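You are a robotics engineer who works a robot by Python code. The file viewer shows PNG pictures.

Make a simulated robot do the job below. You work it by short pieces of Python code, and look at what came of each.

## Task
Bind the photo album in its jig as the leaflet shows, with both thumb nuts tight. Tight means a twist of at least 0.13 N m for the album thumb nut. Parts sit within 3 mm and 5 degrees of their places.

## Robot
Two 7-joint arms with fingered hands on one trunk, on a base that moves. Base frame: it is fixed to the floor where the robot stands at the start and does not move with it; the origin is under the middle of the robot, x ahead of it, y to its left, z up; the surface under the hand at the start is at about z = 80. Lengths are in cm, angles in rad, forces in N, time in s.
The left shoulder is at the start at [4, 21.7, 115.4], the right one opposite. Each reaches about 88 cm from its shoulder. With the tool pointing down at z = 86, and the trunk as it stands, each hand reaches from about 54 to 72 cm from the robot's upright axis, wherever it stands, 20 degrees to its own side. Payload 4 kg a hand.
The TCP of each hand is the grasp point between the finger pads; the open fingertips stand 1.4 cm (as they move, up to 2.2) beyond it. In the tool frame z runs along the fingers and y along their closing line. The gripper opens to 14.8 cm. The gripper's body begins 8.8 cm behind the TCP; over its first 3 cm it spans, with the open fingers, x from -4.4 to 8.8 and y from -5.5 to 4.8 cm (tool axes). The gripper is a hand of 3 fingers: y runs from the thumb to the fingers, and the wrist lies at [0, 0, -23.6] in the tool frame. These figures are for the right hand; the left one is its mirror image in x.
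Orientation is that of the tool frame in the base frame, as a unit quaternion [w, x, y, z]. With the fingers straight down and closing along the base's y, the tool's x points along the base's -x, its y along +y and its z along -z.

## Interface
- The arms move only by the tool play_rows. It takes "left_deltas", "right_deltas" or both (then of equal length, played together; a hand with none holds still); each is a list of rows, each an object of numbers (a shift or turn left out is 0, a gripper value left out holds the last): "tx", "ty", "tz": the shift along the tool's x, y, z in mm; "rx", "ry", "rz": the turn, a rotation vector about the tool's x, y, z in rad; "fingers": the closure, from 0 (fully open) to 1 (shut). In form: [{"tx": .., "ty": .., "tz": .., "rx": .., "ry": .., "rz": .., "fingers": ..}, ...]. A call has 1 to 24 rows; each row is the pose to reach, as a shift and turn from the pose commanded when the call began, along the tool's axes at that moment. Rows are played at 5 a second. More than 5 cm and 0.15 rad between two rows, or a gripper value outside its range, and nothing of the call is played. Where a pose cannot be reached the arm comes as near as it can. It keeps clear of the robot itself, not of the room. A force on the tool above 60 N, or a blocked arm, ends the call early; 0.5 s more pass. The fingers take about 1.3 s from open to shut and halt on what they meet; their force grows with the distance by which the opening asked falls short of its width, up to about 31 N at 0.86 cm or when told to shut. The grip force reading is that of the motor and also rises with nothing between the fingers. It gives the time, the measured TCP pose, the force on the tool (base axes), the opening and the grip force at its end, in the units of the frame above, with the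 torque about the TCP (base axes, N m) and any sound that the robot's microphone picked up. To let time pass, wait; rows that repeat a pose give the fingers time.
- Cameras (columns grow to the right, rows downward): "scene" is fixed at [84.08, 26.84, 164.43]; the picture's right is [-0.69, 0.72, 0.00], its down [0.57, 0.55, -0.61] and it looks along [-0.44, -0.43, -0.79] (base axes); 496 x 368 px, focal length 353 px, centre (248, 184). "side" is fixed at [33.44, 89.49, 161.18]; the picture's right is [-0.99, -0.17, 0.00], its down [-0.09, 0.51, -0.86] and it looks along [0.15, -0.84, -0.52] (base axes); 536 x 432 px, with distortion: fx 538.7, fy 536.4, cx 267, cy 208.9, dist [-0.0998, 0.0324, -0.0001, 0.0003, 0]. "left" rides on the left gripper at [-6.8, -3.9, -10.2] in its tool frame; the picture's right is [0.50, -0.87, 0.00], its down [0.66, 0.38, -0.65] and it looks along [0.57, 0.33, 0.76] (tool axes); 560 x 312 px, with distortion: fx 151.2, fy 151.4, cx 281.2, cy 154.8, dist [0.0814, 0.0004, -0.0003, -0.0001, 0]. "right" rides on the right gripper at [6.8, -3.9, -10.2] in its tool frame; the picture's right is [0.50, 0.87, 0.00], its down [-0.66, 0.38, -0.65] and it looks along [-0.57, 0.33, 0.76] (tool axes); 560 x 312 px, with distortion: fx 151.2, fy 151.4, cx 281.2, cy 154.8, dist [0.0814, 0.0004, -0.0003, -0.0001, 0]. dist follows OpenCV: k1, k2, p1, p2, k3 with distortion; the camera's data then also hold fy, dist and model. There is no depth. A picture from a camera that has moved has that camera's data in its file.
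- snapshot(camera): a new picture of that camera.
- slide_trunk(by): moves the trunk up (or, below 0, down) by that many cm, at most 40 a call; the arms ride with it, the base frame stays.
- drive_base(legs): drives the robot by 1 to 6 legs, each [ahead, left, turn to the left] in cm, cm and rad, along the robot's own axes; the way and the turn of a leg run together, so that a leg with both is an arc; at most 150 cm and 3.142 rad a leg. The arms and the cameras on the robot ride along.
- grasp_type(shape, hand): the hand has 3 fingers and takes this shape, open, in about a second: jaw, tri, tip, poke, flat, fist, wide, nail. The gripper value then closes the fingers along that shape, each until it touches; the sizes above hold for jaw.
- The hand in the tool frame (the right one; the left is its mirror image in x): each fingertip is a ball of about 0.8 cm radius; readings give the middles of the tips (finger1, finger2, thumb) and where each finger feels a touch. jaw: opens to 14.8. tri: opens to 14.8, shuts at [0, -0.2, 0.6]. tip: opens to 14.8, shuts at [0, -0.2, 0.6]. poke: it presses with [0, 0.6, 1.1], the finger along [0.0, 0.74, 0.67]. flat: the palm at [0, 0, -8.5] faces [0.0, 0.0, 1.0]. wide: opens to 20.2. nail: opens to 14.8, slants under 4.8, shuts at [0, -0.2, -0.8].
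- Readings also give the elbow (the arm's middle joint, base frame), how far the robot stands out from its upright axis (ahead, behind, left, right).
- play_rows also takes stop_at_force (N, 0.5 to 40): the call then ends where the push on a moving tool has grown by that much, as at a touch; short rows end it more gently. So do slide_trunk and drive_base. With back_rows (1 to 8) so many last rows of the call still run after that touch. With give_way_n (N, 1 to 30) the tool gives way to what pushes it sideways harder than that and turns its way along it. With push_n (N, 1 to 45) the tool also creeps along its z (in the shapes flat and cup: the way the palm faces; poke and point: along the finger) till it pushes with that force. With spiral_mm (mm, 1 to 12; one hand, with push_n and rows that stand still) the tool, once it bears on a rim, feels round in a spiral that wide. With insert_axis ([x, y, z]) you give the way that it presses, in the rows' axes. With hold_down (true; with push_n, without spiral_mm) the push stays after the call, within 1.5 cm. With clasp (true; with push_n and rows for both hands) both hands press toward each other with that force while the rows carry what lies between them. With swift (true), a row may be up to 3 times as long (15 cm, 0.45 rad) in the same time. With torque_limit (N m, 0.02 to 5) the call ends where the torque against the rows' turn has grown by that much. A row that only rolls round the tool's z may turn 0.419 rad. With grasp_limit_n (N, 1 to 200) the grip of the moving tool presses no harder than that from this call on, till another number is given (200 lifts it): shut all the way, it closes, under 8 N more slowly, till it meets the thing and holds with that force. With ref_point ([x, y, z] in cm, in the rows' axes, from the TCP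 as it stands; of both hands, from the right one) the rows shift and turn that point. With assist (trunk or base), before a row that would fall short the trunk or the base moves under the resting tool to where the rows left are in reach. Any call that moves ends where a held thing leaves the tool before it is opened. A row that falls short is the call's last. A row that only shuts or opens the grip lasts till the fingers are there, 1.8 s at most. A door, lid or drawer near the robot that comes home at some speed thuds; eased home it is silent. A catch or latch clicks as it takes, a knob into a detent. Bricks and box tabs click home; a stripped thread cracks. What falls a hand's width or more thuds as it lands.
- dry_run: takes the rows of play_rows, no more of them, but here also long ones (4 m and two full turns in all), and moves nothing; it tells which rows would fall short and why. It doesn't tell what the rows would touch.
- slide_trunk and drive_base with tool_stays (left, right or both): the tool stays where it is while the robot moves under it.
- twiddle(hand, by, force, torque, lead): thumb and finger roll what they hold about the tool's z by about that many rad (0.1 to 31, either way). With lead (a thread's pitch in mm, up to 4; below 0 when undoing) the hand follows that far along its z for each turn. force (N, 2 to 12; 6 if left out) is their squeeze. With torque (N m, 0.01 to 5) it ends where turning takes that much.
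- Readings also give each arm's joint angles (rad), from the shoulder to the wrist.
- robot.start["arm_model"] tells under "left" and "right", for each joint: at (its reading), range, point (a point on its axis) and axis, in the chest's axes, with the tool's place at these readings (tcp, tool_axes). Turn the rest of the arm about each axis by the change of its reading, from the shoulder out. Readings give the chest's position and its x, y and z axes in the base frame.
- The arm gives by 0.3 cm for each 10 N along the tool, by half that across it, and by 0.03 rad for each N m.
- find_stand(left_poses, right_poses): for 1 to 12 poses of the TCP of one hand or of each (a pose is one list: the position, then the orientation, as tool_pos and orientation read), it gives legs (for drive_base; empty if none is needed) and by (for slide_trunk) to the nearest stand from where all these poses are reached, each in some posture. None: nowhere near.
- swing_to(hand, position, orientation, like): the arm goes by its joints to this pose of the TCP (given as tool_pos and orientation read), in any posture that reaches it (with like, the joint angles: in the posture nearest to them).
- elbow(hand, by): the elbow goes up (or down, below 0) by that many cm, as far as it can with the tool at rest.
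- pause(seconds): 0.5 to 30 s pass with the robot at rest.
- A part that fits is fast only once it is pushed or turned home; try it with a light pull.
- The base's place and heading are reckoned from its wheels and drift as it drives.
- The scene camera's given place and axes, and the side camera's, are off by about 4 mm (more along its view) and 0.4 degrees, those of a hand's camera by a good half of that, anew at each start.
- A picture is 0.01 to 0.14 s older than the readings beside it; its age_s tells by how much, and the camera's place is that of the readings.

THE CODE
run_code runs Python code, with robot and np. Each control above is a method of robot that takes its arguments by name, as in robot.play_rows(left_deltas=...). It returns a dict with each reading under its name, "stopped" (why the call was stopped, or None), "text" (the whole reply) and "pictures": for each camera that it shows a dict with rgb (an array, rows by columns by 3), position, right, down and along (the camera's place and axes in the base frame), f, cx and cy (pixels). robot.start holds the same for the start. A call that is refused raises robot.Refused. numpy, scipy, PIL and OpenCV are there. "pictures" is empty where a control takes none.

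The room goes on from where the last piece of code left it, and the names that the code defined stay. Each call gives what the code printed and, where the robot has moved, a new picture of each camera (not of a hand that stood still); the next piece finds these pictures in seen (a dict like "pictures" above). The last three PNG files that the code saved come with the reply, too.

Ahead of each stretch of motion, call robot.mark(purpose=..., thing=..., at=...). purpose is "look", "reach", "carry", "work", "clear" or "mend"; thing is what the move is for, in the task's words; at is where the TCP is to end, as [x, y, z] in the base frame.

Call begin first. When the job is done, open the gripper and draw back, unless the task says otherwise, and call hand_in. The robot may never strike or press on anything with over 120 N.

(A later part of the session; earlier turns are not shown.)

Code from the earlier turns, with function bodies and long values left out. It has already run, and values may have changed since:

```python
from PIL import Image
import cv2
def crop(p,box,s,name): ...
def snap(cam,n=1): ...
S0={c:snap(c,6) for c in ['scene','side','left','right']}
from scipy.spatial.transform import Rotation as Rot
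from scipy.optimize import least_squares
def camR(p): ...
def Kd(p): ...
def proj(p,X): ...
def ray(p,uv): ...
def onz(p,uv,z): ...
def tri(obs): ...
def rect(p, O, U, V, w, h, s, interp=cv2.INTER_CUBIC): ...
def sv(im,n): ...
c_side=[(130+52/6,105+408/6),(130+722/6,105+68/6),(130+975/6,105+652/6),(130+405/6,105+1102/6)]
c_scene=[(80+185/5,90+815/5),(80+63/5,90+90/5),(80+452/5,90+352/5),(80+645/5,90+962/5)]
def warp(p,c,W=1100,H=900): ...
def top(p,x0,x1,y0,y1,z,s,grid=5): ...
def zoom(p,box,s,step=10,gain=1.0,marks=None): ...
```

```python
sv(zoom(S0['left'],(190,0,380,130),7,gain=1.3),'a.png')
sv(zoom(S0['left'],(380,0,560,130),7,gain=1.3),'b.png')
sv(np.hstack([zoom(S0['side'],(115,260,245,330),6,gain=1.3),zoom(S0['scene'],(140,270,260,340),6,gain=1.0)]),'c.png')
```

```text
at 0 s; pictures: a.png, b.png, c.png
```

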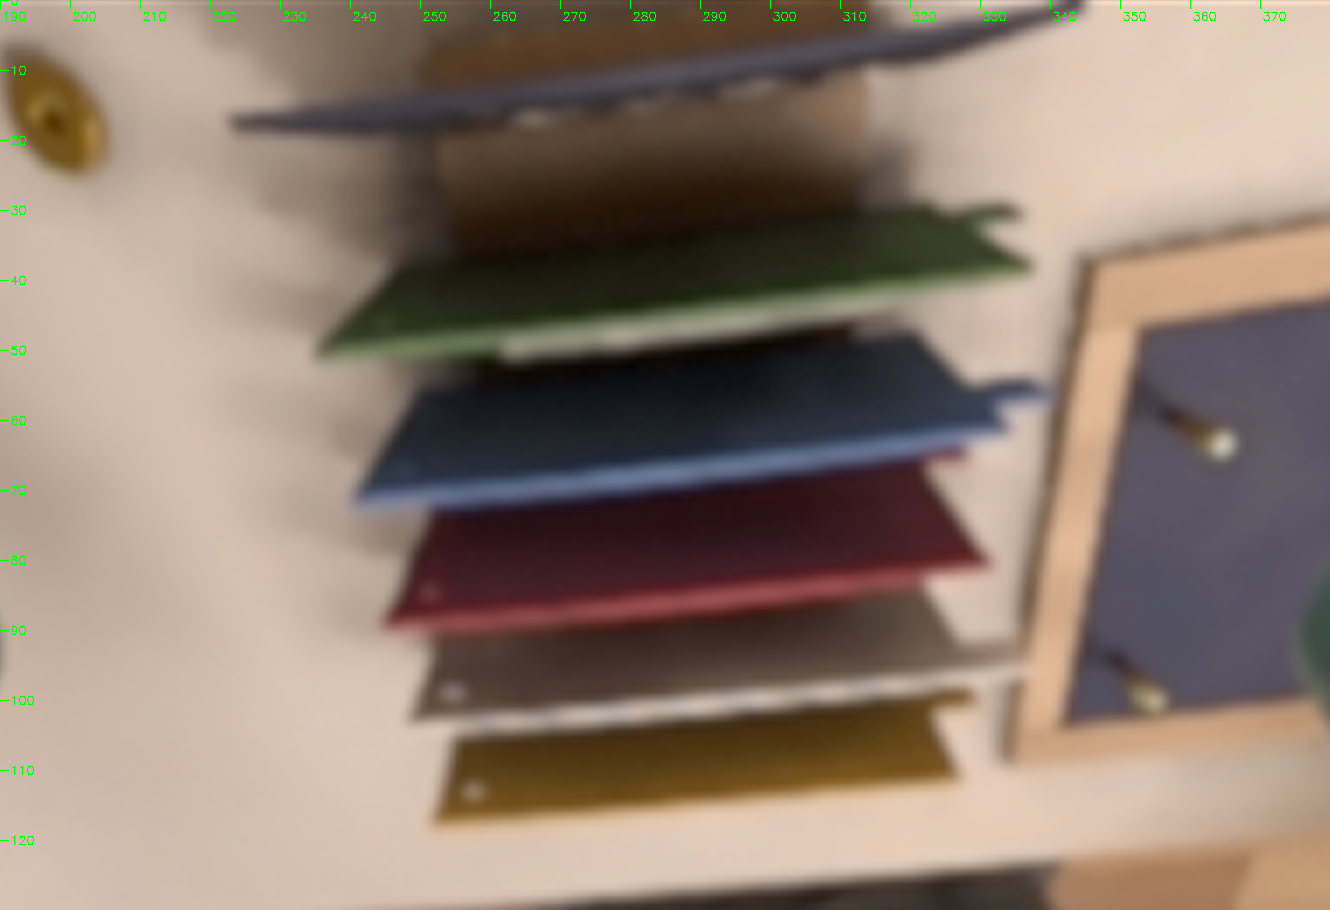

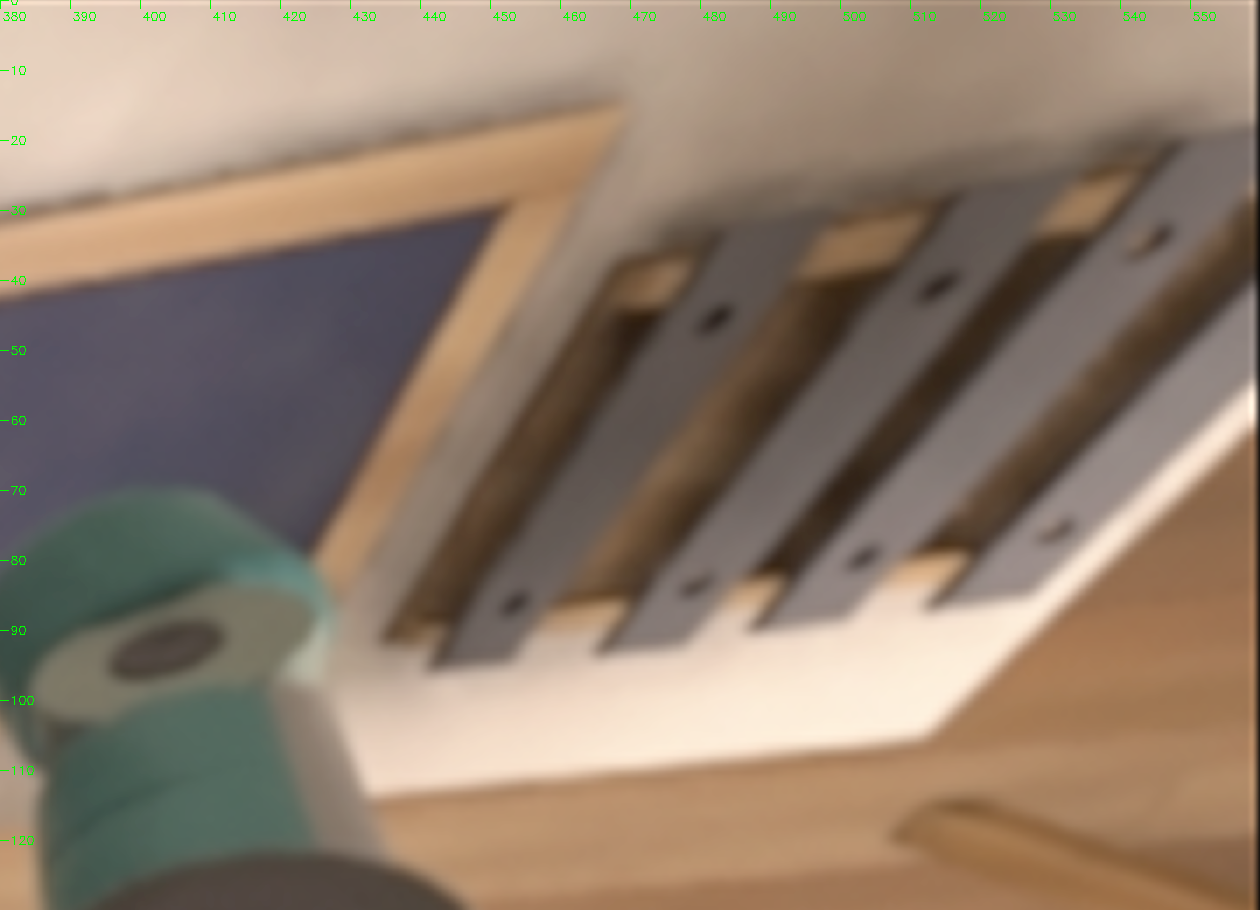

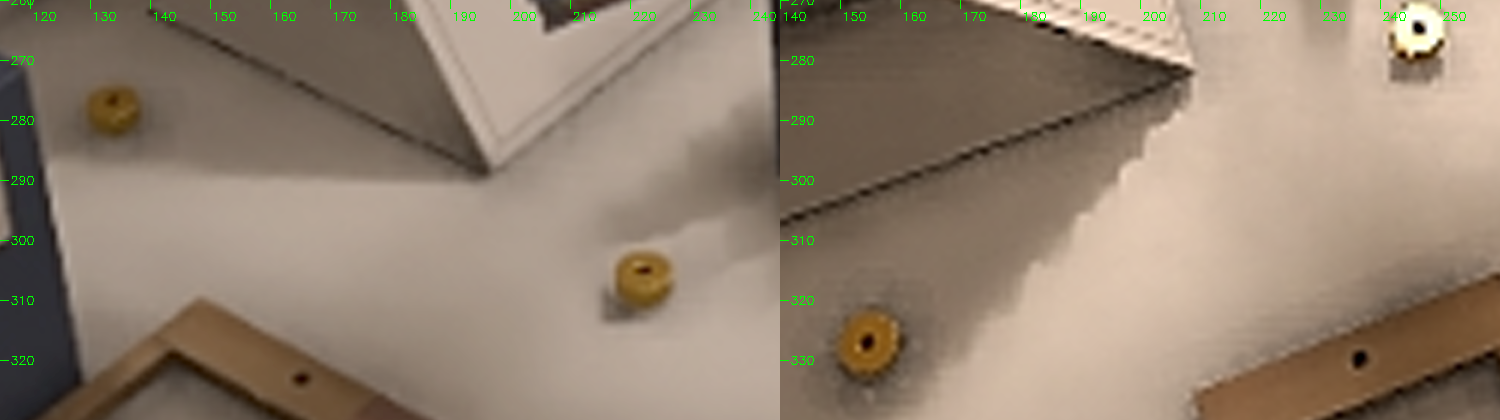

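```python
sc=lambda x,y:('scene',(195+x/8,90+y/8)); sd=lambda x,y:('side',(235+x/8,190+y/8)); rt=lambda x,y:('right',(280+x/7,y/7))
l1=lambda x,y:('left',(190+x/7,y/7)); l2=lambda x,y:('left',(380+x/7,y/7))
OB={
'jig_FR':[sc(108,405),sd(868,232),rt(143,432),l2(630,100)],
'jig_NR':[sd(1250,368),rt(626,33)],
'jig_FL':[rt(380,874),l1(1090,265)],
'jig_NL':[sd(985,672),l1(1012,765)],
'in_FR':[sc(165,428),sd(882,268),rt(209,449),l2(508,205)],
'in_NR':[sd(1190,372),rt(586,150)],
'in_FL':[rt(397,832),l1(1138,328)],
'in_NL':[sd(965,622),l1(1064,726)],
'postF':[sc(341,620),l1(1221,444),rt(470,820),sd(724,408)],
'postN':[sc(517,572),l1(1153,699),sd(928,474)],
'postN0':[sd(915,576),l1(1108,656)],
'postF0':[rt(440,778),l1(1166,412)],
'cov_TL':[sd(64,466),l1(229,122),sc(340,1110),rt(512,1350)],
'cov_TR':[sd(362,222),sc(172,710),l1(1086,3)],
'grn_TL':[sd(172,515),l1(314,353),sc(440,1050),rt(585,1322)],
'grn_TR':[sd(464,280),l1(1035,266),sc(274,692)],
'blu_TL':[sd(253,548),l1(352,499),sc(521,1027)],
'blu_TR':[sd(540,307),l1(1010,430),sc(348,668)],
'red_TL':[sd(334,583),l1(383,627),sc(604,992)],
'red_TR':[sd(620,333),l1(992,563)],
'wht_TL':[sd(418,618),l1(408,722),sc(682,970)],
'wht_TR':[sd(722,343),sc(494,617)],
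'yel_TL':[sd(509,654),l1(430,824),sc(764,945)],
'yel_TR':[sd(785,393),l1(962,778),sc(572,612)],
'yel_BL':[sd(484,967),sc(722,1132)],
'red_BL':[sd(320,888),sc(570,1182)],
'cov_BL':[sd(82,793),sc(345,1268)],
'yel_hT':[sd(530,695),l1(474,791)],
'wht_hT':[sd(439,656),l1(452,692)],
's1F':[sd(1047,201),l2(715,319),rt(216,155)],
's1N':[sd(1231,260),l2(515,604)],
's2F':[sd(1107,146),l2(937,287)],
's2N':[sd(1286,203),l2(695,587)],
's3F':[sd(1146,102),l2(1152,240)],
's3N':[sd(1326,159),l2(864,557)],
'nutA':[('side',(115+644/6,260+270/6)),('scene',(140+(1418-780)/6,270+27/6)),l1(55,120)],
'nutB':[('side',(115+112/6,260+100/6)),('scene',(140+(867-780)/6,270+342/6))],
'knob':[sc(62,1020),rt(237,1082)],
'leafBL':[('side',(115+490/6,260+175/6)),('scene',(140+(1194-780)/6,270+72/6))],
}
cams=['scene','side','left','right']
def adj(p,d):
    q=dict(p); R=Rot.from_rotvec(d[3:]).as_matrix()
    q['position']=p['position']+d[:3]
    for k in ['right','down','along']: q[k]=R@p[k]
    return q
names=list(OB)
X0=np.array([tri([(S0[c],np.array(uv)) for c,uv in OB[n]])[0] for n in names])
sig={'scene':(.4,.007),'side':(.4,.007),'left':(.2,.004),'right':(.2,.004)}
def res(x):
    D=x[:24].reshape(4,6); X=x[24:].reshape(-1,3); C={c:adj(S0[c],D[i]) for i,c in enumerate(cams)}
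    r=[]
    for n,Xn in zip(names,X):
        for c,uv in OB[n]: r+=list((proj(C[c],Xn)-uv)/.5)
    for i,c in enumerate(cams): r+=list(D[i,:3]/sig[c][0])+list(D[i,3:]/sig[c][1])
    return np.array(r)
sol=least_squares(res,np.r_[np.zeros(24),X0.ravel()],loss='soft_l1')
D0=sol.x[:24].reshape(4,6); PT=dict(zip(names,sol.x[24:].reshape(-1,3)))
np.set_printoptions(precision=3,suppress=True,linewidth=160)
print(D0, np.sqrt(np.mean(sol.fun**2)))
d=(PT['jig_FL']-PT['jig_FR'])+(PT['jig_NL']-PT['jig_NR'])+(PT['in_FL']-PT['in_FR'])+(PT['in_NL']-PT['in_NR'])
ang=np.arctan2(-d[0],d[1]); print(np.degrees(ang))
RT=Rot.from_euler('z',ang).as_matrix()
for n in names: print(n,np.round(PT[n],2),np.round(RT.T@PT[n],2))
```

```text
[[ 0.119 -0.321 -0.203  0.004 -0.    -0.   ]
 [ 0.031  0.255 -0.24  -0.     0.001 -0.002]
 [-0.073  0.029 -0.02   0.002  0.     0.002]
 [ 0.033 -0.02   0.143  0.002 -0.003  0.   ]] 0.5506218111467233
-24.763405595628193
jig_FR [ 33.76 -39.52  80.68] [ 47.21 -21.75  80.68]
jig_NR [ 20.57 -33.32  80.59] [ 32.64 -21.64  80.59]
jig_FL [ 42.18 -21.13  80.56] [47.15 -1.52 80.56]
jig_NL [ 28.93 -15.22  80.58] [32.64 -1.71 80.58]
in_FR [ 33.04 -37.37  80.8 ] [ 45.65 -20.1   80.8 ]
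in_NR [ 22.53 -32.45  80.79] [ 34.06 -20.03  80.79]
in_FL [ 40.15 -21.94  80.78] [45.65 -3.11 80.78]
in_NL [ 29.61 -17.24  80.88] [34.11 -3.25 80.88]
postF [ 37.5  -22.32  84.63] [43.4  -4.56 84.63]
postN [ 31.19 -19.35  84.72] [36.42 -4.51 84.72]
postN0 [ 31.28 -19.18  80.95] [36.44 -4.31 80.95]
postF0 [ 37.61 -22.24  80.81] [43.47 -4.44 80.81]
cov_TL [54.93 -4.94 91.75] [51.95 18.53 91.75]
cov_TR [ 48.48 -18.97  92.28] [51.97  3.08 92.28]
grn_TL [51.64 -3.96 91.76] [48.55 18.04 91.76]
grn_TR [ 45.34 -17.57  91.48] [48.53  3.04 91.48]
blu_TL [49.22 -2.84 91.7 ] [45.89 18.04 91.7 ]
blu_TR [ 42.91 -16.38  91.58] [45.83  3.1  91.58]
red_TL [46.73 -1.7  91.77] [43.15 18.03 91.77]
red_TR [ 40.49 -15.27  91.59] [43.16  3.09 91.59]
wht_TL [44.44 -0.66 91.63] [40.62 18.02 91.63]
wht_TR [ 37.58 -14.79  91.77] [40.32  2.31 91.77]
yel_TL [41.87  0.59 91.7 ] [37.78 18.07 91.7 ]
yel_TR [ 35.58 -12.98  91.51] [37.75  3.12 91.51]
yel_BL [42.22  0.45 80.62] [38.15 18.1  80.62]
red_BL [47.19 -1.99 80.65] [43.69 17.96 80.65]
cov_BL [54.66 -5.19 80.47] [51.81 18.18 80.47]
yel_hT [41.38 -0.32 89.67] [37.71 17.04 89.67]
wht_hT [44.04 -1.54 89.7 ] [40.64 17.05 89.7 ]
s1F [ 27.52 -41.57  81.47] [ 42.4  -26.22  81.47]
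s1N [ 21.18 -38.59  81.51] [ 35.4  -26.17  81.51]
s2F [ 25.43 -45.67  81.47] [ 42.22 -30.82  81.47]
s2N [ 19.17 -42.6   81.62] [ 35.25 -30.66  81.62]
s3F [ 23.98 -49.26  81.42] [ 42.41 -34.69  81.42]
s3N [ 17.58 -46.33  81.38] [ 35.37 -34.71  81.38]
nutA [58.43  1.62 80.94] [52.38 25.94 80.94]
nutB [81.98 -4.87 80.62] [76.48 29.92 80.62]
knob [ 54.77 -18.96  80.59] [57.67  5.72 80.59]
leafBL [66.04 -4.11 79.75] [61.69 23.93 79.75]
at 0 s; pictures: none, as the robot has not moved
```

```python
def q2R(q): return Rot.from_quat([q[1],q[2],q[3],q[0]]).as_matrix()
def R2q(R):
    q=Rot.from_matrix(R).as_quat(); return [float(q[3]),float(q[0]),float(q[1]),float(q[2])]
st=robot.start
def toolcam(p,pos,R):
    q=dict(p); q['position']=R.T@(p['position']-pos)
    for k in ['right','down','along']: q[k]=R.T@p[k]
    return q
cr=toolcam(S0['right'],np.array(st['right_tool_pos']),q2R(st['right_orientation']))
cl=toolcam(S0['left'],np.array(st['left_tool_pos']),q2R(st['left_orientation']))
print(cr['position'],cr['along'],cl['position'],cl['along'])
# thumb side plane x=+0.8, rectified: horizontal = y, vertical = z
ims=[]
for xx in (0.8,):
    im=rect(cr,[xx,-11,-11],[0,1,0],[0,0,1],13,14,60).copy()
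    for y in range(-10,2): im[::5,int((y+11)*60)]=(255,255,0); cv2.putText(im,str(y),(int((y+11)*60),12),0,.45,(0,255,0),1)
    for z in range(-10,3): im[int((z+11)*60),::5]=(255,255,0); cv2.putText(im,str(z),(0,int((z+11)*60)),0,.45,(0,255,0),1)
    ims.append(im)
sv(ims[0],'a.png')
sv(zoom(S0['side'],(240,0,400,205),6,gain=1.4),'b.png')
sv(zoom(S0['scene'],(145,0,310,190),6,gain=1.3),'c.png')
```

```text
[  6.62  -3.92 -10.03] [-0.564  0.329  0.757] [ -6.8    -3.91  -10.078] [0.567 0.326 0.756]
at 0 s; pictures: a.png, b.png, c.png
```

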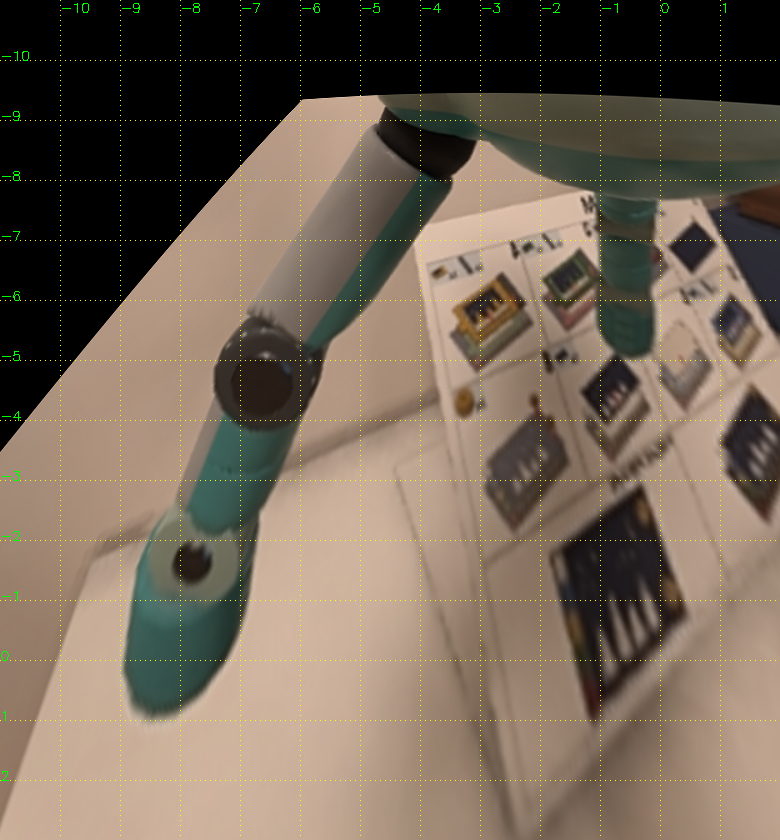

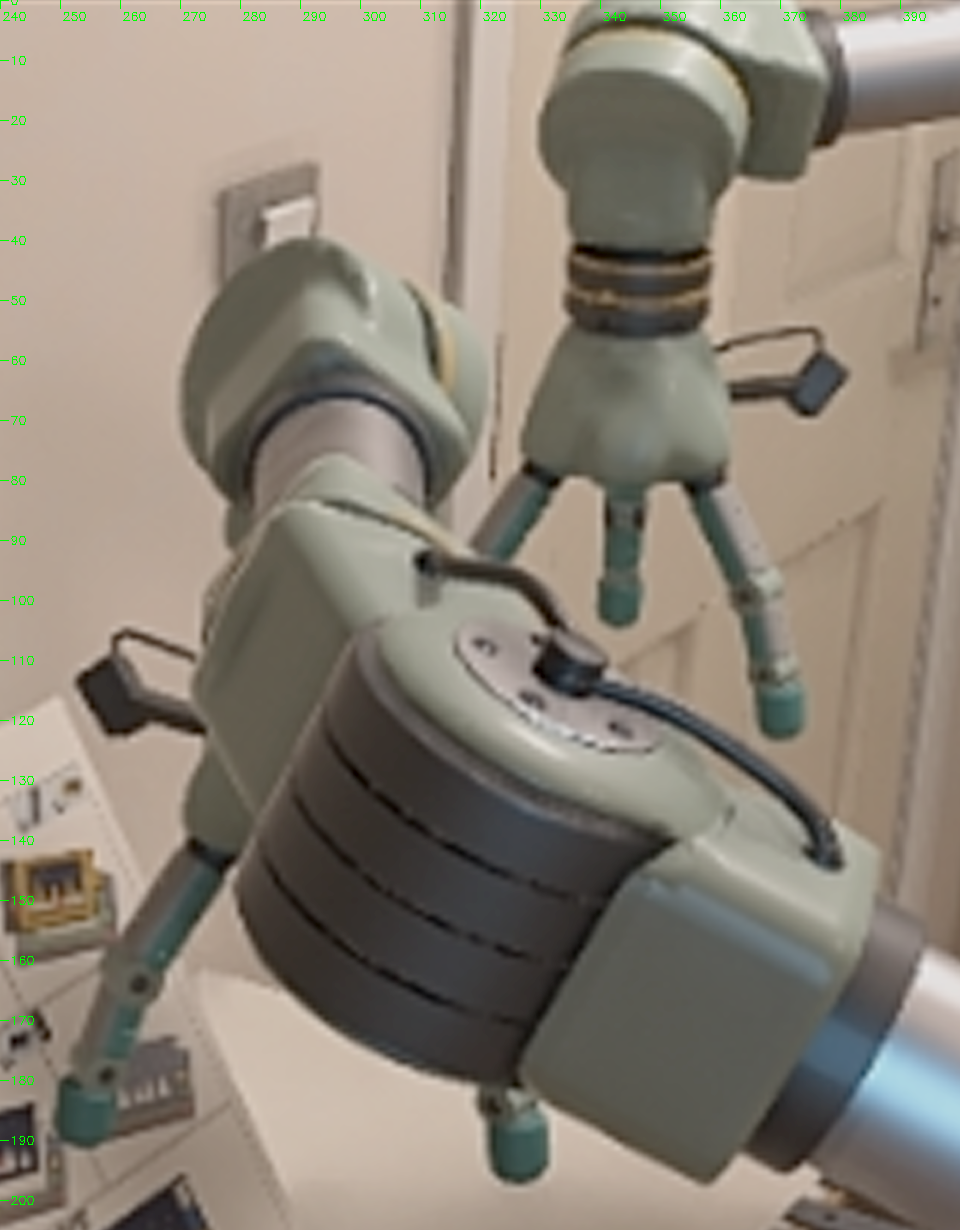

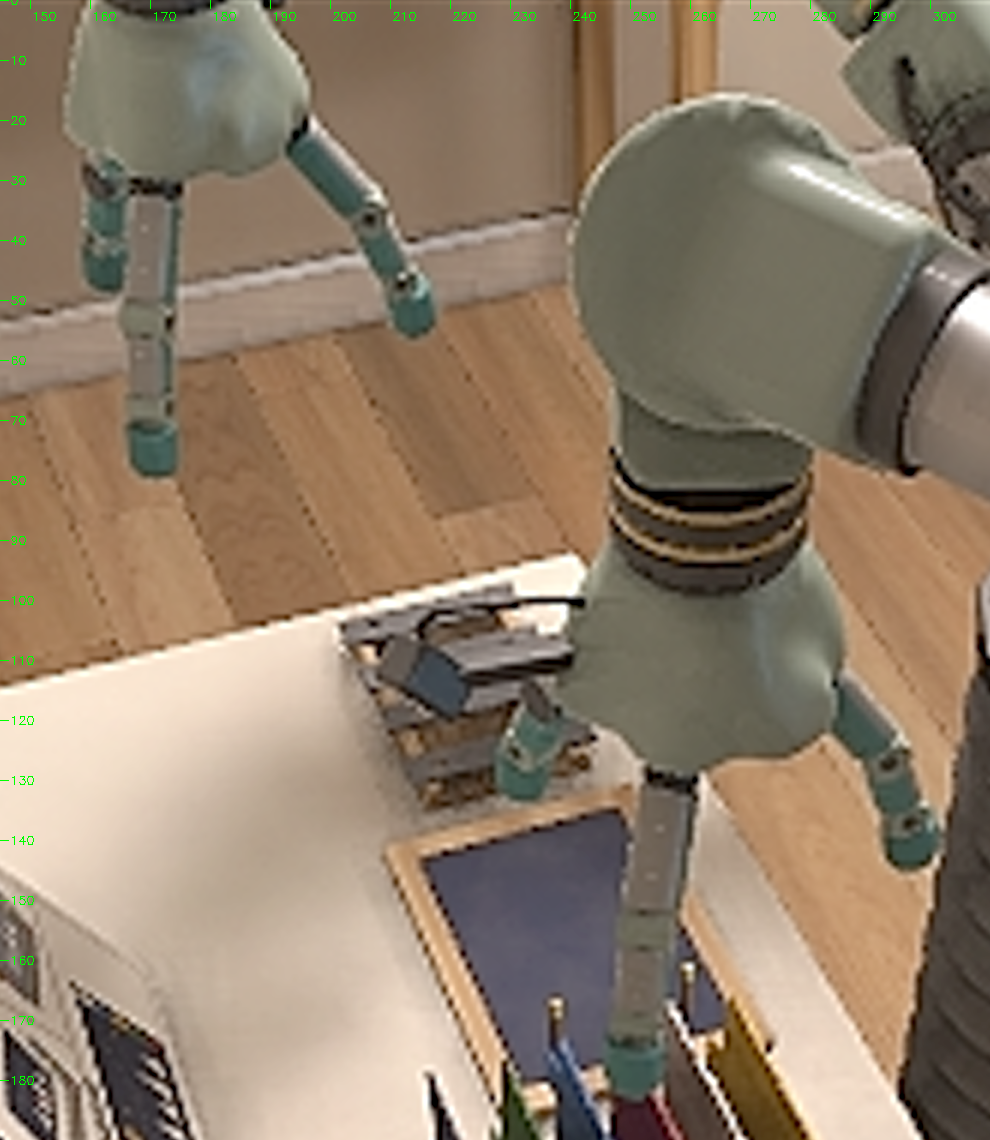

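```python
def nrm(v): v=np.asarray(v,float); return v/np.linalg.norm(v)
def Ryz(y,z):
    z=nrm(z); y=np.asarray(y,float); y=nrm(y-z*(y@z)); return np.column_stack([np.cross(y,z),y,z])
def Rax(ax,deg): return Rot.from_rotvec(nrm(ax)*np.radians(deg)).as_matrix()
U,V,Z=np.eye(3)
# all my poses are in the table frame (u ahead, v left, z up)
def meas(r,h): return RT.T@np.array(r[h+'_tool_pos']), RT.T@q2R(r[h+'_orientation'])
def bpose(p,R): return [float(a) for a in RT@p]+R2q(RT@R)
last=robot.start
CMD={h:meas(last,h) for h in ('left','right')}
def row(h,p,R,f=None,frm=None):
    p0,R0=frm or CMD[h]
    t=R0.T@(p-p0)*10; w=Rot.from_matrix(R0.T@R).as_rotvec()
    d=dict(zip(['tx','ty','tz','rx','ry','rz'],map(float,np.r_[t,w])))
    if f is not None: d['fingers']=float(f)
    return d
def pickR(al): return Ryz(U,[0,np.sin(np.radians(al)),-np.cos(np.radians(al))])
def placeR(al,tilt): return Rax(U,-tilt)@Rax(V,90)@pickR(al)
print(placeR(45,10))
for al in (45,60,90):
    poses=[bpose(np.array([43.15,4.3,90.4]),pickR(al)),bpose(np.array([37.7,4.3,102.]),pickR(al)),bpose(np.array([52,4.3,102.]),pickR(al)),bpose(np.array([44,-17,85.]),placeR(al,6)),
      bpose(np.array([39,-26,82.]),Ryz(-V,-Z)),bpose(np.array([39,-39,82.]),Ryz(-V,-Z)),bpose(np.array([40,-4.5,83.]),Ryz(-V,-Z))]
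    r=robot.find_stand(right_poses=poses); print(al,r['text'])
r=robot.dry_run(right_deltas=[row('right',np.array([43.15,-2,100]),pickR(45)),row('right',np.array([43.15,4.3,90.4]),pickR(45)),row('right',np.array([43.15,2,103]),pickR(45)),row('right',np.array([44,-17,92]),placeR(45,6)),row('right',np.array([44,-17,85]),placeR(45,6)),row('right',np.array([39,-26,92]),Ryz(-V,-Z)),row('right',np.array([39,-26,82]),Ryz(-V,-Z)),row('right',np.array([40,-4.5,83]),Ryz(-V,-Z))])
print(r)
print(CMD)
```

```text
[[ 0.707  0.    -0.707]
 [ 0.696 -0.174  0.696]
 [-0.123 -0.985 -0.123]]
45 legs: []
by: -10.0
60 legs: []
by: -30.0
90 legs: []
by: 0.0
{'stopped': None, 'text': 'right hand would fall short: row 4, 5, 6, 7, 8 (row 4: joint 1 at its end (1 is at the shoulder); short by 3.5 cm and 0.262 rad; another posture of the arm reaches the last pose; with assist the robot looks for a place from which the rows are in reach)\nright fingertips at the last pose, as now bent (base frame): [[39.1, -27.3, 82.5], [26.2, -21.4, 82.5], [37.8, -13.2, 82.5]]', 'right hand would fall short': 'row 4, 5, 6, 7, 8 (row 4: joint 1 at its end (1 is at the shoulder); short by 3.5 cm and 0.262 rad; another posture of the arm reaches the last pose; with assist the robot looks for a place from which the rows are in reach)', 'right fingertips at the last pose, as now bent (base frame)': [[39.1, -27.3, 82.5], [26.2, -21.4, 82.5], [37.8, -13.2, 82.5]], 'pictures': {}}
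{'left': (array([ 43.84 ,  11.534, 109.49 ]), array([[-0.908, -0.419, -0.001],
       [-0.419,  0.908,  0.002],
       [ 0.   ,  0.002, -1.   ]])), 'right': (array([ 50.993, -24.074, 111.79 ]), array([[-0.908, -0.419,  0.   ],
       [-0.419,  0.908,  0.   ],
       [ 0.   ,  0.   , -1.   ]]))}
at 0 s; pictures: scene, side
```

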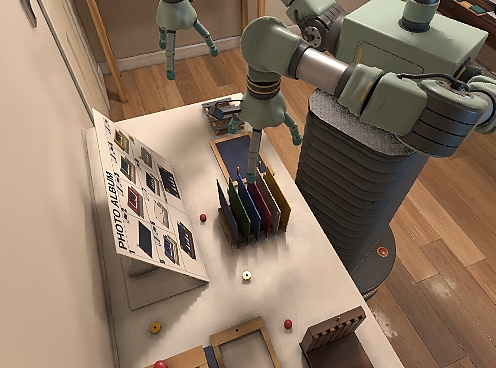

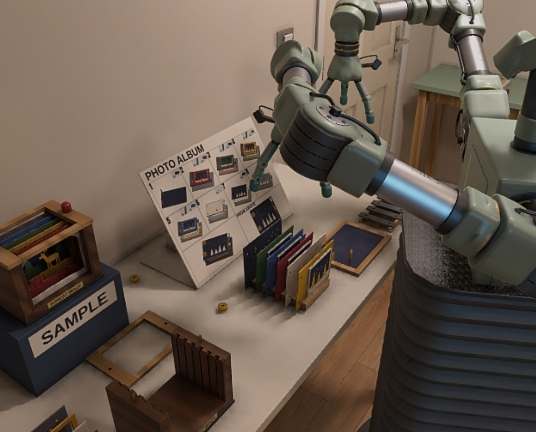

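```python
AM=robot.start['arm_model']
def chest_of(r): return RT.T@np.array(r['chest position']), RT.T@np.array(r['chest axes']).T
def rodr(a,t):
    K=np.array([[0,-a[2],a[1]],[a[2],0,-a[0]],[-a[1],a[0],0]]); return np.eye(3)+np.sin(t)*K+(1-np.cos(t))*K@K
MOD={h:dict(at=np.array(AM[h]['at']),P=np.array(AM[h]['point']),A=np.array([nrm(a) for a in AM[h]['axis']]),tcp=np.array(AM[h]['tcp']),R=Rot.from_matrix(np.array(AM[h]['tool_axes']).T).as_matrix(),rng=np.array(AM[h]['range'])) for h in AM}
def fk(h,q,ch):
    m=MOD[h]; R=ch[1].copy(); t=ch[0].copy(); P=[];A=[]
    for i in range(7):
        P.append(R@m['P'][i]+t); A.append(R@m['A'][i])
        Ri=rodr(m['A'][i],q[i]-m['at'][i]); t=t+R@(m['P'][i]-Ri@m['P'][i]); R=R@Ri
    return R@m['tcp']+t,R@m['R'],np.array(P),np.array(A)
def ik(h,p,R,q0,ch,it=60,center=0.):
    q=np.array(q0,float); rg=MOD[h]['rng']
    for k in range(it):
        pp,RR,P,A=fk(h,q,ch)
        e=np.r_[(p-pp)/30,Rot.from_matrix(R@RR.T).as_rotvec()]
        J=np.vstack([np.cross(A,pp-P).T/30,A.T])
        Jp=J.T@np.linalg.inv(J@J.T+1e-3*np.eye(6))
        dq=Jp@e
        if center and k<it-8:
            g=1/(q-rg[:,0]+.05)**2-1/(rg[:,1]-q+.05)**2
            dq+=(np.eye(7)-np.linalg.pinv(J)@J)@np.clip(center*g,-.1,.1)
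        n=np.abs(dq).max()
        if n>.4: dq*=.4/n
        q=np.clip(q+dq,rg[:,0],rg[:,1])
        if not center and np.linalg.norm(e)<1e-4: break
    return q,np.linalg.norm(e)
def marg(h,q): rg=MOD[h]['rng']; return np.minimum(q-rg[:,0],rg[:,1]-q)
CH=chest_of(robot.start)
for h in MOD: print(fk(h,robot.start[h+'_joint angles'],CH)[0],CMD[h][0])
def sols(h,p,R,ch,n=60,seed=0):
    rs=np.random.RandomState(seed); rg=MOD[h]['rng']; out=[]
    for i in range(n):
        q,e=ik(h,p,R,rs.uniform(rg[:,0],rg[:,1]),ch,it=70,center=.02)
        if e<2e-3 and not any(np.abs(q-o).max()<.5 for o in out): out.append(q)
    return sorted(out,key=lambda q:-marg(h,q).min())
KP={'pick':(np.array([43.15,4.3,90.4]),pickR(45)),'place':(np.array([44,-17,85.]),placeR(45,6)),'strip':(np.array([39,-30,82.]),Ryz(-V,-Z)),'stripP':(np.array([40,-4.5,83.]),Ryz(-V,-Z))}
for dz in (0,-12):
  ch=(CH[0]+dz*Z,CH[1])
  for k,(p,R) in KP.items():
    print(dz,k)
    for q in sols('right',p,R,ch,30): print('  ',q.round(2),marg('right',q).min().round(2),fk('right',q,ch)[2][3].round(0))
```

```text
[ 43.232  11.477 109.685] [ 43.84   11.534 109.49 ]
[ 50.436 -23.949 112.057] [ 50.993 -24.074 111.79 ]
0 pick
   [ 0.47  0.85 -0.44  2.32  1.75 -1.56  1.88] 0.19 [ 36. -36.  94.]
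   [ 1.    1.13 -1.2   2.32  1.55 -0.98  1.84] 0.19 [ 40. -40. 106.]
   [ 0.74  1.05 -0.85  2.32 -2.17  1.18 -1.95] 0.19 [ 39. -40. 102.]
   [ 1.42  1.15 -1.72  2.32 -2.08  0.72 -1.65] 0.19 [ 42. -40. 112.]
   [ 2.04 -0.29  2.56  2.32  1.34  1.74  1.1 ] 0.01 [ 39.   4. 129.]
0 place
   [ 1.04  1.1  -1.81  1.1  -2.53 -2.24  1.66] 0.33 [ 40. -39. 105.]
   [ 0.66  1.08 -1.12  1.1  -1.34  2.36 -2.94] 0.06 [ 37. -40. 101.]
0 strip
   [-0.75  1.21  0.56  2.38 -2.55  1.97 -1.21] 0.14 [ 22. -52. 105.]
   [1.98 0.25 2.32 2.38 1.73 0.83 2.28] 0.14 [ 47. -14. 127.]
   [ 1.02  1.72 -1.51  2.38 -2.28  1.4  -0.82] 0.14 [ 26. -52. 117.]
   [ 1.38 -0.09  1.82  2.38  1.31  1.85  2.23] 0.14 [ 45.  -3. 108.]
   [ 1.32 -0.1   1.77  2.38 -0.6  -1.96  0.34] 0.14 [ 44.  -3. 106.]
   [-0.75  2.43 -0.56  2.38  0.26 -0.25 -2.14] 0.13 [ 41. -32. 133.]
   [-0.54  1.06  0.51  2.38  2.03 -2.29 -2.94] 0.06 [ 21. -50. 100.]
   [ 2.36  0.67  2.56  2.38 -0.03 -0.25 -1.84] 0.0 [ 42. -31. 133.]
0 stripP
   [ 1.33  0.89 -1.63  2.33  1.86 -1.82 -2.25] 0.18 [ 46. -32. 109.]
   [ 1.43  0.88 -1.75  2.33 -2.36  1.71 -0.18] 0.18 [ 47. -31. 111.]
-12 pick
   [-0.71  2.18  0.6   2.35  1.92 -0.38  1.6 ] 0.16 [ 40. -37. 119.]
   [-0.7   2.19  0.58  2.35 -1.4   0.37 -1.74] 0.16 [ 40. -37. 119.]
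   [ 0.99  1.   -0.67  2.35  2.01 -1.53  2.1 ] 0.16 [ 42. -37.  94.]
   [ 1.09  1.05 -0.81  2.35 -1.97  1.41 -1.89] 0.16 [ 42. -38.  96.]
   [ 1.59  1.16 -1.45  2.35 -1.8   1.03 -1.77] 0.16 [ 42. -40. 104.]
   [-0.51  2.52  0.17  2.35 -2.05 -0.2  -0.77] 0.04 [ 37. -30. 128.]
   [-0.51  2.53  0.16  2.35  1.02  0.21  2.25] 0.04 [ 37. -29. 128.]
-12 place
   [ 0.54  1.2  -0.69  1.41 -1.27  2.33 -2.54] 0.47 [ 35. -44.  92.]
   [ 0.95  1.29 -1.3   1.41 -1.05  2.21 -2.66] 0.35 [ 37. -45.  97.]
   [ 1.03  1.29 -1.41  1.41 -2.61 -2.2   2.02] 0.25 [ 37. -44.  97.]
-12 strip
   [ 0.28  2.1  -0.63  2.43  2.02 -1.17  2.91] 0.08 [ 24. -48. 120.]
   [ 2.85  0.52  2.42  2.43  2.32 -0.26  2.1 ] 0.08 [ 31. -31. 132.]
   [-0.67  1.29  0.95  2.43  2.57 -2.45 -2.66] 0.08 [ 24. -52.  96.]
   [-0.75  1.3   1.01  2.43 -2.42  2.39 -1.38] 0.08 [ 24. -52.  97.]
   [ 1.52 -0.06  1.43  2.43  0.79  2.1   2.06] 0.08 [ 46.  -3. 102.]
   [ 1.23  1.81 -1.21  2.43 -2.09  1.86 -1.09] 0.08 [ 23. -53. 106.]
   [ 1.54 -0.07  1.45  2.43 -0.95 -2.05  0.32] 0.08 [ 46.  -3. 103.]
   [ 2.73  0.41  2.36  2.44  0.11  0.16 -2.19] 0.08 [ 33. -27. 133.]
   [-0.16  2.49 -0.67  2.43  2.04 -0.47  2.48] 0.07 [ 29. -36. 131.]
   [-0.18  2.51 -0.67  2.43 -1.31  0.44 -0.91] 0.06 [ 29. -36. 131.]
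   [ 1.52  1.79 -1.44  2.43  2.29 -1.98 -2.98] 0.02 [ 23. -53. 104.]
-12 stripP
   [ 1.71  0.89 -1.62  2.38  2.28 -1.88 -2.2 ] 0.14 [ 46. -32. 107.]
   [ 1.68  0.9  -1.58  2.38 -2.08  1.91 -0.27] 0.14 [ 46. -32. 106.]
at 0 s; pictures: none, as the robot has not moved
```

```python
def tcam(p,d=None):
    q=dict(p) if d is None else adj(p,d)
    for k in ['position','right','down','along']: q[k]=RT.T@q[k]
    return q
DC={c:D0[i] for i,c in enumerate(cams)}
T0={c:tcam(S0[c],DC[c]) for c in cams}
def gridim(im,s,a0,b0,da,db,w,h):
    im=im.copy()
    for i in range(int(w)+1):
        x=min(int(i*s),im.shape[1]-1); im[::6,x]=(0,255,255); cv2.putText(im,'%g'%(a0+da*i),(x+1,11),0,.38,(0,255,0),1)
    for j in range(int(h)+1):
        y=min(int(j*s),im.shape[0]-1); im[y,::6]=(0,255,255); cv2.putText(im,'%g'%(b0+db*j),(0,y-1),0,.38,(0,255,0),1)
    return im
g=lambda im,ga=1.4:(255*(im/255.)**(1/ga)).astype(np.uint8)
sv(np.vstack([gridim(g(rect(T0['side'],[uu,20,93],-V,-Z,20,14,40)),40,20,93,-1,-1,20,14) for uu in (37.7,37.3)]),'a.png')
LC=dict(cl)
def handcam(c,p,R):
    q=dict(c); q['position']=p+R@c['position']
    for k in ['right','down','along']: q[k]=R@c[k]
    return q
def obs_pose(C,z,e):
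    z=nrm(z); e=np.asarray(e,float); e=nrm(e-z*(e@z))
    et=nrm([-6.8,-3.9,0]); A=np.column_stack([et,np.cross(Z,et),Z]); B=np.column_stack([e,np.cross(z,e),z])
    R=B@A.T; return np.asarray(C)-R@cl['position'],R
posts=np.array([[43.42,-4.5,84.7],[36.42,-4.47,84.7]])
pagec=np.array([[45.4,-3.5,84.7],[34.4,-3.5,84.7],[34.4,-18.5,87],[45.4,-18.5,87]])
for C,z,e in [((27,0,97),(0.1,-.7,-.7),(0,-.7,.7)),((27,-2,98),(0.25,-.7,-.7),(0.2,-.7,.7)),((27,-3,98),(0.2,-.5,-.8),(0,-1,.5)),((28,-2,97),(0.3,-.85,-.4),(0.3,-.4,.85)),((26,-3.5,97),(0,0,-1),(0,-1,0))]:
    p,R=obs_pose(C,z,e); c=handcam(cl,p,R)
    r=robot.dry_run(left_deltas=[row('left',p+[0,0,8],R),row('left',p,R)])
    print(C,p.round(1),(p-23.6*R[:,2]).round(1),proj(c,posts).round(0).tolist(),proj(c,pagec).round(0).tolist()); print('   ',r['text'].split('\n')[0])
```

```text
(27, 0, 97) [28.  -1.5 84.4] [ 25.6  15.1 101. ] [[98.0, 99.0], [184.0, 106.0]] [[70.0, 109.0], [207.0, 119.0], [198.0, -127.0], [23.0, -143.0]]
    every row is in reach
(27, -2, 98) [28.  -3.7 85.4] [ 22.2  12.5 101.6] [[117.0, 87.0], [195.0, 113.0]] [[88.0, 90.0], [213.0, 129.0], [259.0, -71.0], [112.0, -125.0]]
    every row is in reach
(27, -3, 98) [29.2 -1.6 85.5] [ 24.4  10.7 105.1] [[141.0, 99.0], [210.0, 106.0]] [[123.0, 108.0], [230.0, 119.0], [202.0, -217.0], [13.0, -195.0]]
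    every row is in reach
(28, -2, 97) [28.9 -8.1 85.8] [21.7 12.2 95.4] [[88.0, 114.0], [176.0, 151.0]] [[45.0, 111.0], [191.0, 172.0], [273.0, 42.0], [174.0, -5.0]]
    every row is in reach
(26, -3.5, 97) [26.   4.3 86.9] [ 26.    4.3 110.5] [[-151.0, -63.0], [62.0, -29.0]] [[-167.0, -30.0], [127.0, 8.0], [nan, nan], [nan, nan]]
    every row is in reach
at 0 s; pictures: scene, side, a.png
```

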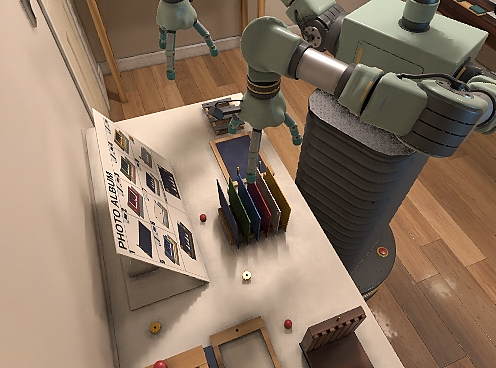

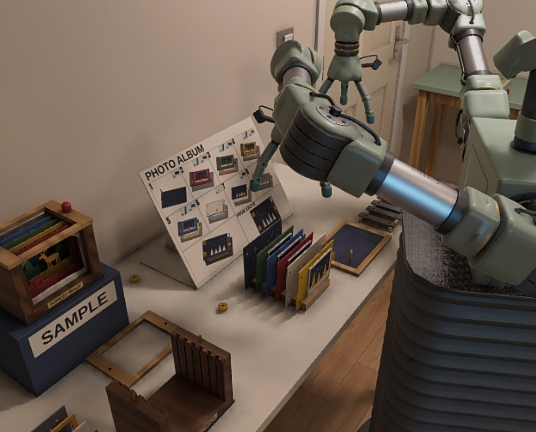

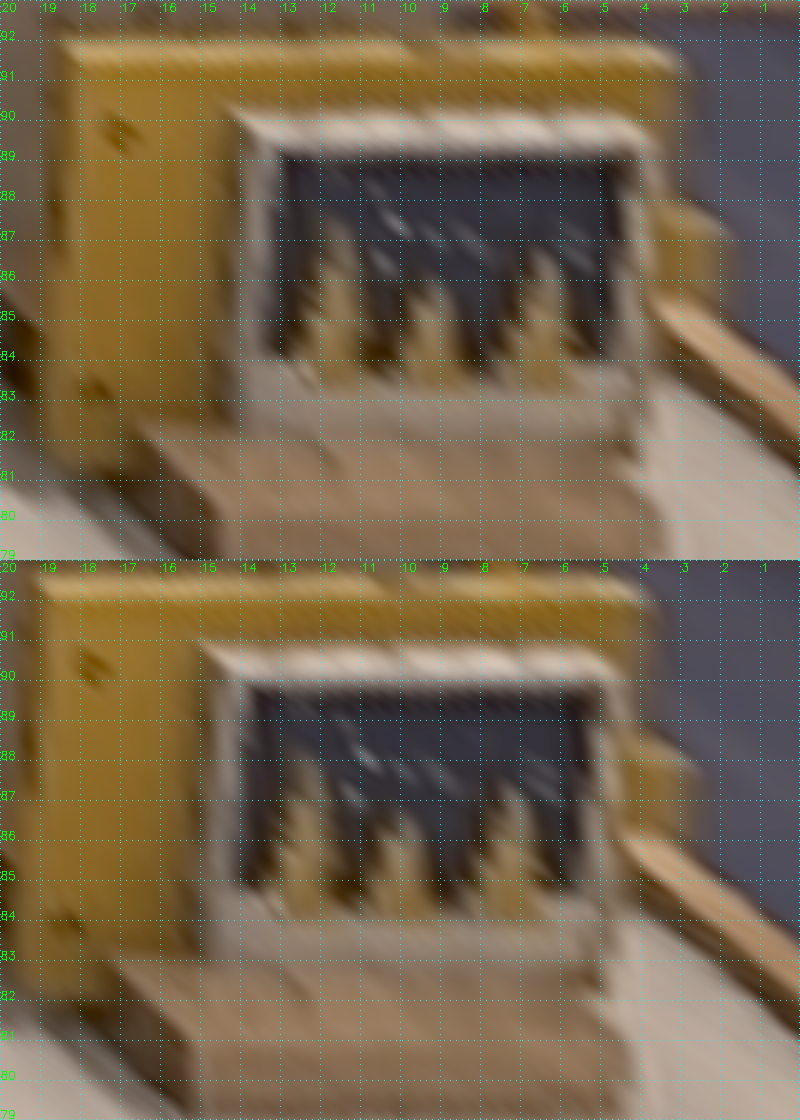

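```python
from scipy.spatial.transform import Slerp
def M(h): return meas(last,h)
def slerp(R0,R1,t): return Rot.from_rotvec(Rot.from_matrix(R1@R0.T).as_rotvec()*t).as_matrix()@R0
def lerp(a,b,t): return (a[0]+(b[0]-a[0])*t,slerp(a[1],b[1],t),None if a[2] is None or b[2] is None else a[2]+(b[2]-a[2])*t)
def dist(a,b,ds,dr): return max(np.linalg.norm(a[0]-b[0])/ds,Rot.from_matrix(a[1]@b[1].T).magnitude()/dr)
FING={'left':0.,'right':0.}
def path(h,wps,ds=3.5,dr=0.13,blend=0.4,ease=True,start=None):
    W=[start or (*M(h),FING[h])]
    for w in wps: W.append((np.array(w[0],float),w[1] if w[1] is not None else W[-1][1],w[2] if len(w)>2 and w[2] is not None else W[-1][2]))
    D=[W[0]]
    for i in range(1,len(W)):
        a=D[-1]
        if i<len(W)-1:
            l0=dist(W[i-1],W[i],ds,dr)+1e-9; l1=dist(W[i],W[i+1],ds,dr)+1e-9; l=blend*min(l0,l1)
            b=lerp(W[i],W[i-1],l/l0); c=lerp(W[i],W[i+1],l/l1)
            D+=[lerp(a,b,t) for t in np.linspace(0,1,12)[1:]]
            D+=[lerp(lerp(b,W[i],t),lerp(W[i],c,t),t) for t in np.linspace(0,1,12)[1:]]
        else: D+=[lerp(a,W[i],t) for t in np.linspace(0,1,12)[1:]]
    s=np.r_[0,np.cumsum([dist(D[i],D[i+1],ds,dr)+1e-9 for i in range(len(D)-1)])]
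    L=s[-1]
    if ease and L>2.2:
        n=int(np.ceil(L+1.2)); w=np.ones(n); w[0]=.6; w[-1]=.35; w[-2]=.85
    else: w=np.ones(max(1,int(np.ceil(L))))
    out=[]
    for x in np.cumsum(w)/w.sum()*L:
        i=min(np.searchsorted(s,x,'right')-1,len(D)-2); out.append(lerp(D[i],D[i+1],min(1,(x-s[i])/(s[i+1]-s[i]))))
    return out
def report(r,h):
    p,R=meas(r,h)
    print(h,'t',r['time_s'],'stopped',r['stopped'],'p',p.round(2),'F',(RT.T@np.array(r[h+'_ft_force'])).round(1),'T',(RT.T@np.array(r[h+'_torque'])).round(2),'w',r[h+'_width'],'grip',r[h+'_finger_force'],'q',r[h+'_joint angles'])
    base={'stopped','text','time_s','trunk travel left (down, up)','robot x, y, heading','stands out','chest position','chest axes','pictures'}|{a+'_'+b for a in('left','right') for b in ['tool_pos','orientation','ft_force','torque','width','finger_force','shape','fingertips','joint angles','elbow']}
    for k in r:
        if k not in base: print('   ',k,':',r[k])
def play(h,P,fing=True,**kw):
    global last
    frm=M(h)
    for i in range(0,len(P),24):
        ch=P[i:i+24]
        r=robot.play_rows(**{h+'_deltas':[row(h,p,R,f if fing else None,frm) for p,R,f in ch]},**kw); last=r
        if r['stopped']: break
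        frm=ch[-1][:2]
    if fing and ch[-1][2] is not None: FING[h]=ch[-1][2]
    report(r,h); p,R=M(h); print('   err',(p-P[-1][0]).round(2),np.degrees(Rot.from_matrix(R@P[-1][1].T).as_rotvec()).round(2))
    return r
def dry(h,P):
    k=max(1,int(np.ceil(len(P)/24))); Q=P[::-1][::k][::-1]
    r=robot.dry_run(**{h+'_deltas':[row(h,p,R,None,M(h)) for p,R,f in Q]}); t=r['text'].split('\n')[0]; print('dry:',len(P),t); return 'every row' in t
def mark(purpose,thing,p): robot.mark(purpose=purpose,thing=thing,at=[float(round(a,1)) for a in RT@np.array(p,float)])
def look(cam,n=4):
    p=snap(cam,n); return tcam(p,DC[cam] if cam in('scene','side') else None)
pO,RO=obs_pose((26.8,-2.5,96.5),(0.22,-.75,-.62),(0.2,-.62,.75))
print(pO,pO-23.6*RO[:,2],proj(handcam(cl,pO,RO),posts))
p0,R0=M('left')
P=path('left',[((31,2,100),slerp(R0,RO,.6),.7),(pO,RO,.93)])
if dry('left',P):
    mark('look','the posts of the jig',pO); play('left',P)
```

```text
[27.527 -5.436 84.093] [22.322 12.306 98.759] [[ 71.934  94.621]
 [169.03  123.983]]
dry: 13 every row is in reach
left t 4.0 stopped None p [27.15 -5.46 84.09] F [-0.4 -0.1  0.8] T [0.01 0.03 0.01] w 1.12 grip 0.2 q [1.108, 0.246, -1.785, 2.292, -2.766, 0.935, -0.773]
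    left joints allow a turn about the tool's z of : [2.443, -4.712]
   err [-0.37 -0.02 -0.  ] [-0.15 -0.21 -0.05]
at 4 s; pictures: scene, left, side
```

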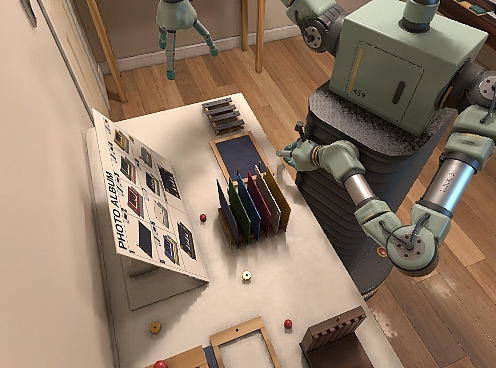

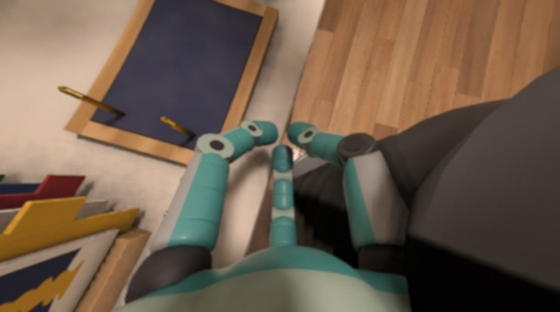

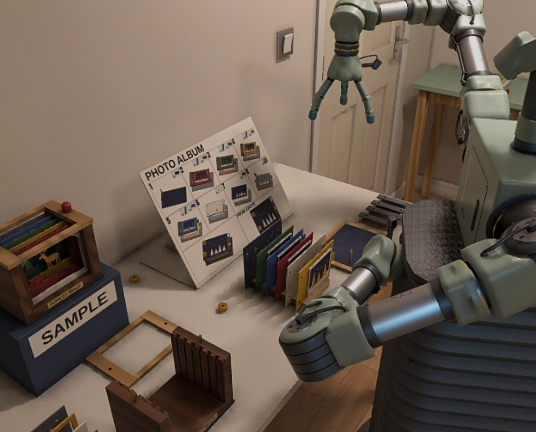

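```python
print(last['text'])
L1=look('left',8)
pl,Rl=M('left')
c=toolcam(L1,pl,Rl); print(c['position'])
im=rect(c,[-0.8,-8,-11],[0,1,0],[0,0,1],10,14,60)
sv(gridim(im,60,-8,-11,1,1,10,14),'a.png')
sv(zoom(L1,(40,60,220,170),7,gain=1.4,marks=proj(L1,np.vstack([posts,posts-[0,0,3.9]]))),'b.png')
S1=look('scene',6)
sv(zoom(S1,(190,85,340,200),8,gain=1.3),'c.png')
```

```text
time_s: 4.0
left_tool_pos: [22.37, -16.33, 84.09]
left_orientation: [0.188, 0.501, 0.747, -0.394]
left_ft_force: [-0.4, 0.1, 0.8]
left_torque: [0.02, 0.02, 0.01]
left_width: 1.12
left_finger_force: 0.2
left_shape: jaw
left_fingertips: [[-1.09, 0.69, 0.56], [1.09, 0.65, 0.61], [-0.07, -1.29, 0.58]]
left_joint angles: [1.108, 0.246, -1.785, 2.292, -2.766, 0.935, -0.773]
left_elbow: [36.08, 27.72, 98.42]
right_tool_pos: [36.21, -43.19, 111.82]
right_orientation: [-0.001, 0.0, 1.0, 0.001]
right_ft_force: [0.3, -0.4, -0.5]
right_torque: [0.02, 0.0, 0.03]
right_width: 14.79
right_finger_force: 0.0
right_shape: jaw
right_fingertips: [[7.13, 4.13, 0.63], [-7.09, 4.14, 0.59], [0.02, -8.23, 0.56]]
right_joint angles: [-0.101, 2.194, 0.22, 1.88, -1.501, 1.766, 1.401]
right_elbow: [9.16, -51.07, 136.92]
left joints allow a turn about the tool's z of: [2.443, -4.712]
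trunk travel left (down, up): [-32.5, 18.1]
robot x, y, heading: [0.07, 0.18, -0.002]
stands out: [44.5, 27.6, 34.8, 59.1]
chest position: [0.36, -0.19, 115.22]
chest axes: [[1.0, 0.0, -0.0032], [0.0, 1.0, 0.0018], [0.0032, -0.0018, 1.0]]
[ -6.872  -3.837 -10.067]
at 4 s; pictures: a.png, b.png, c.png
```

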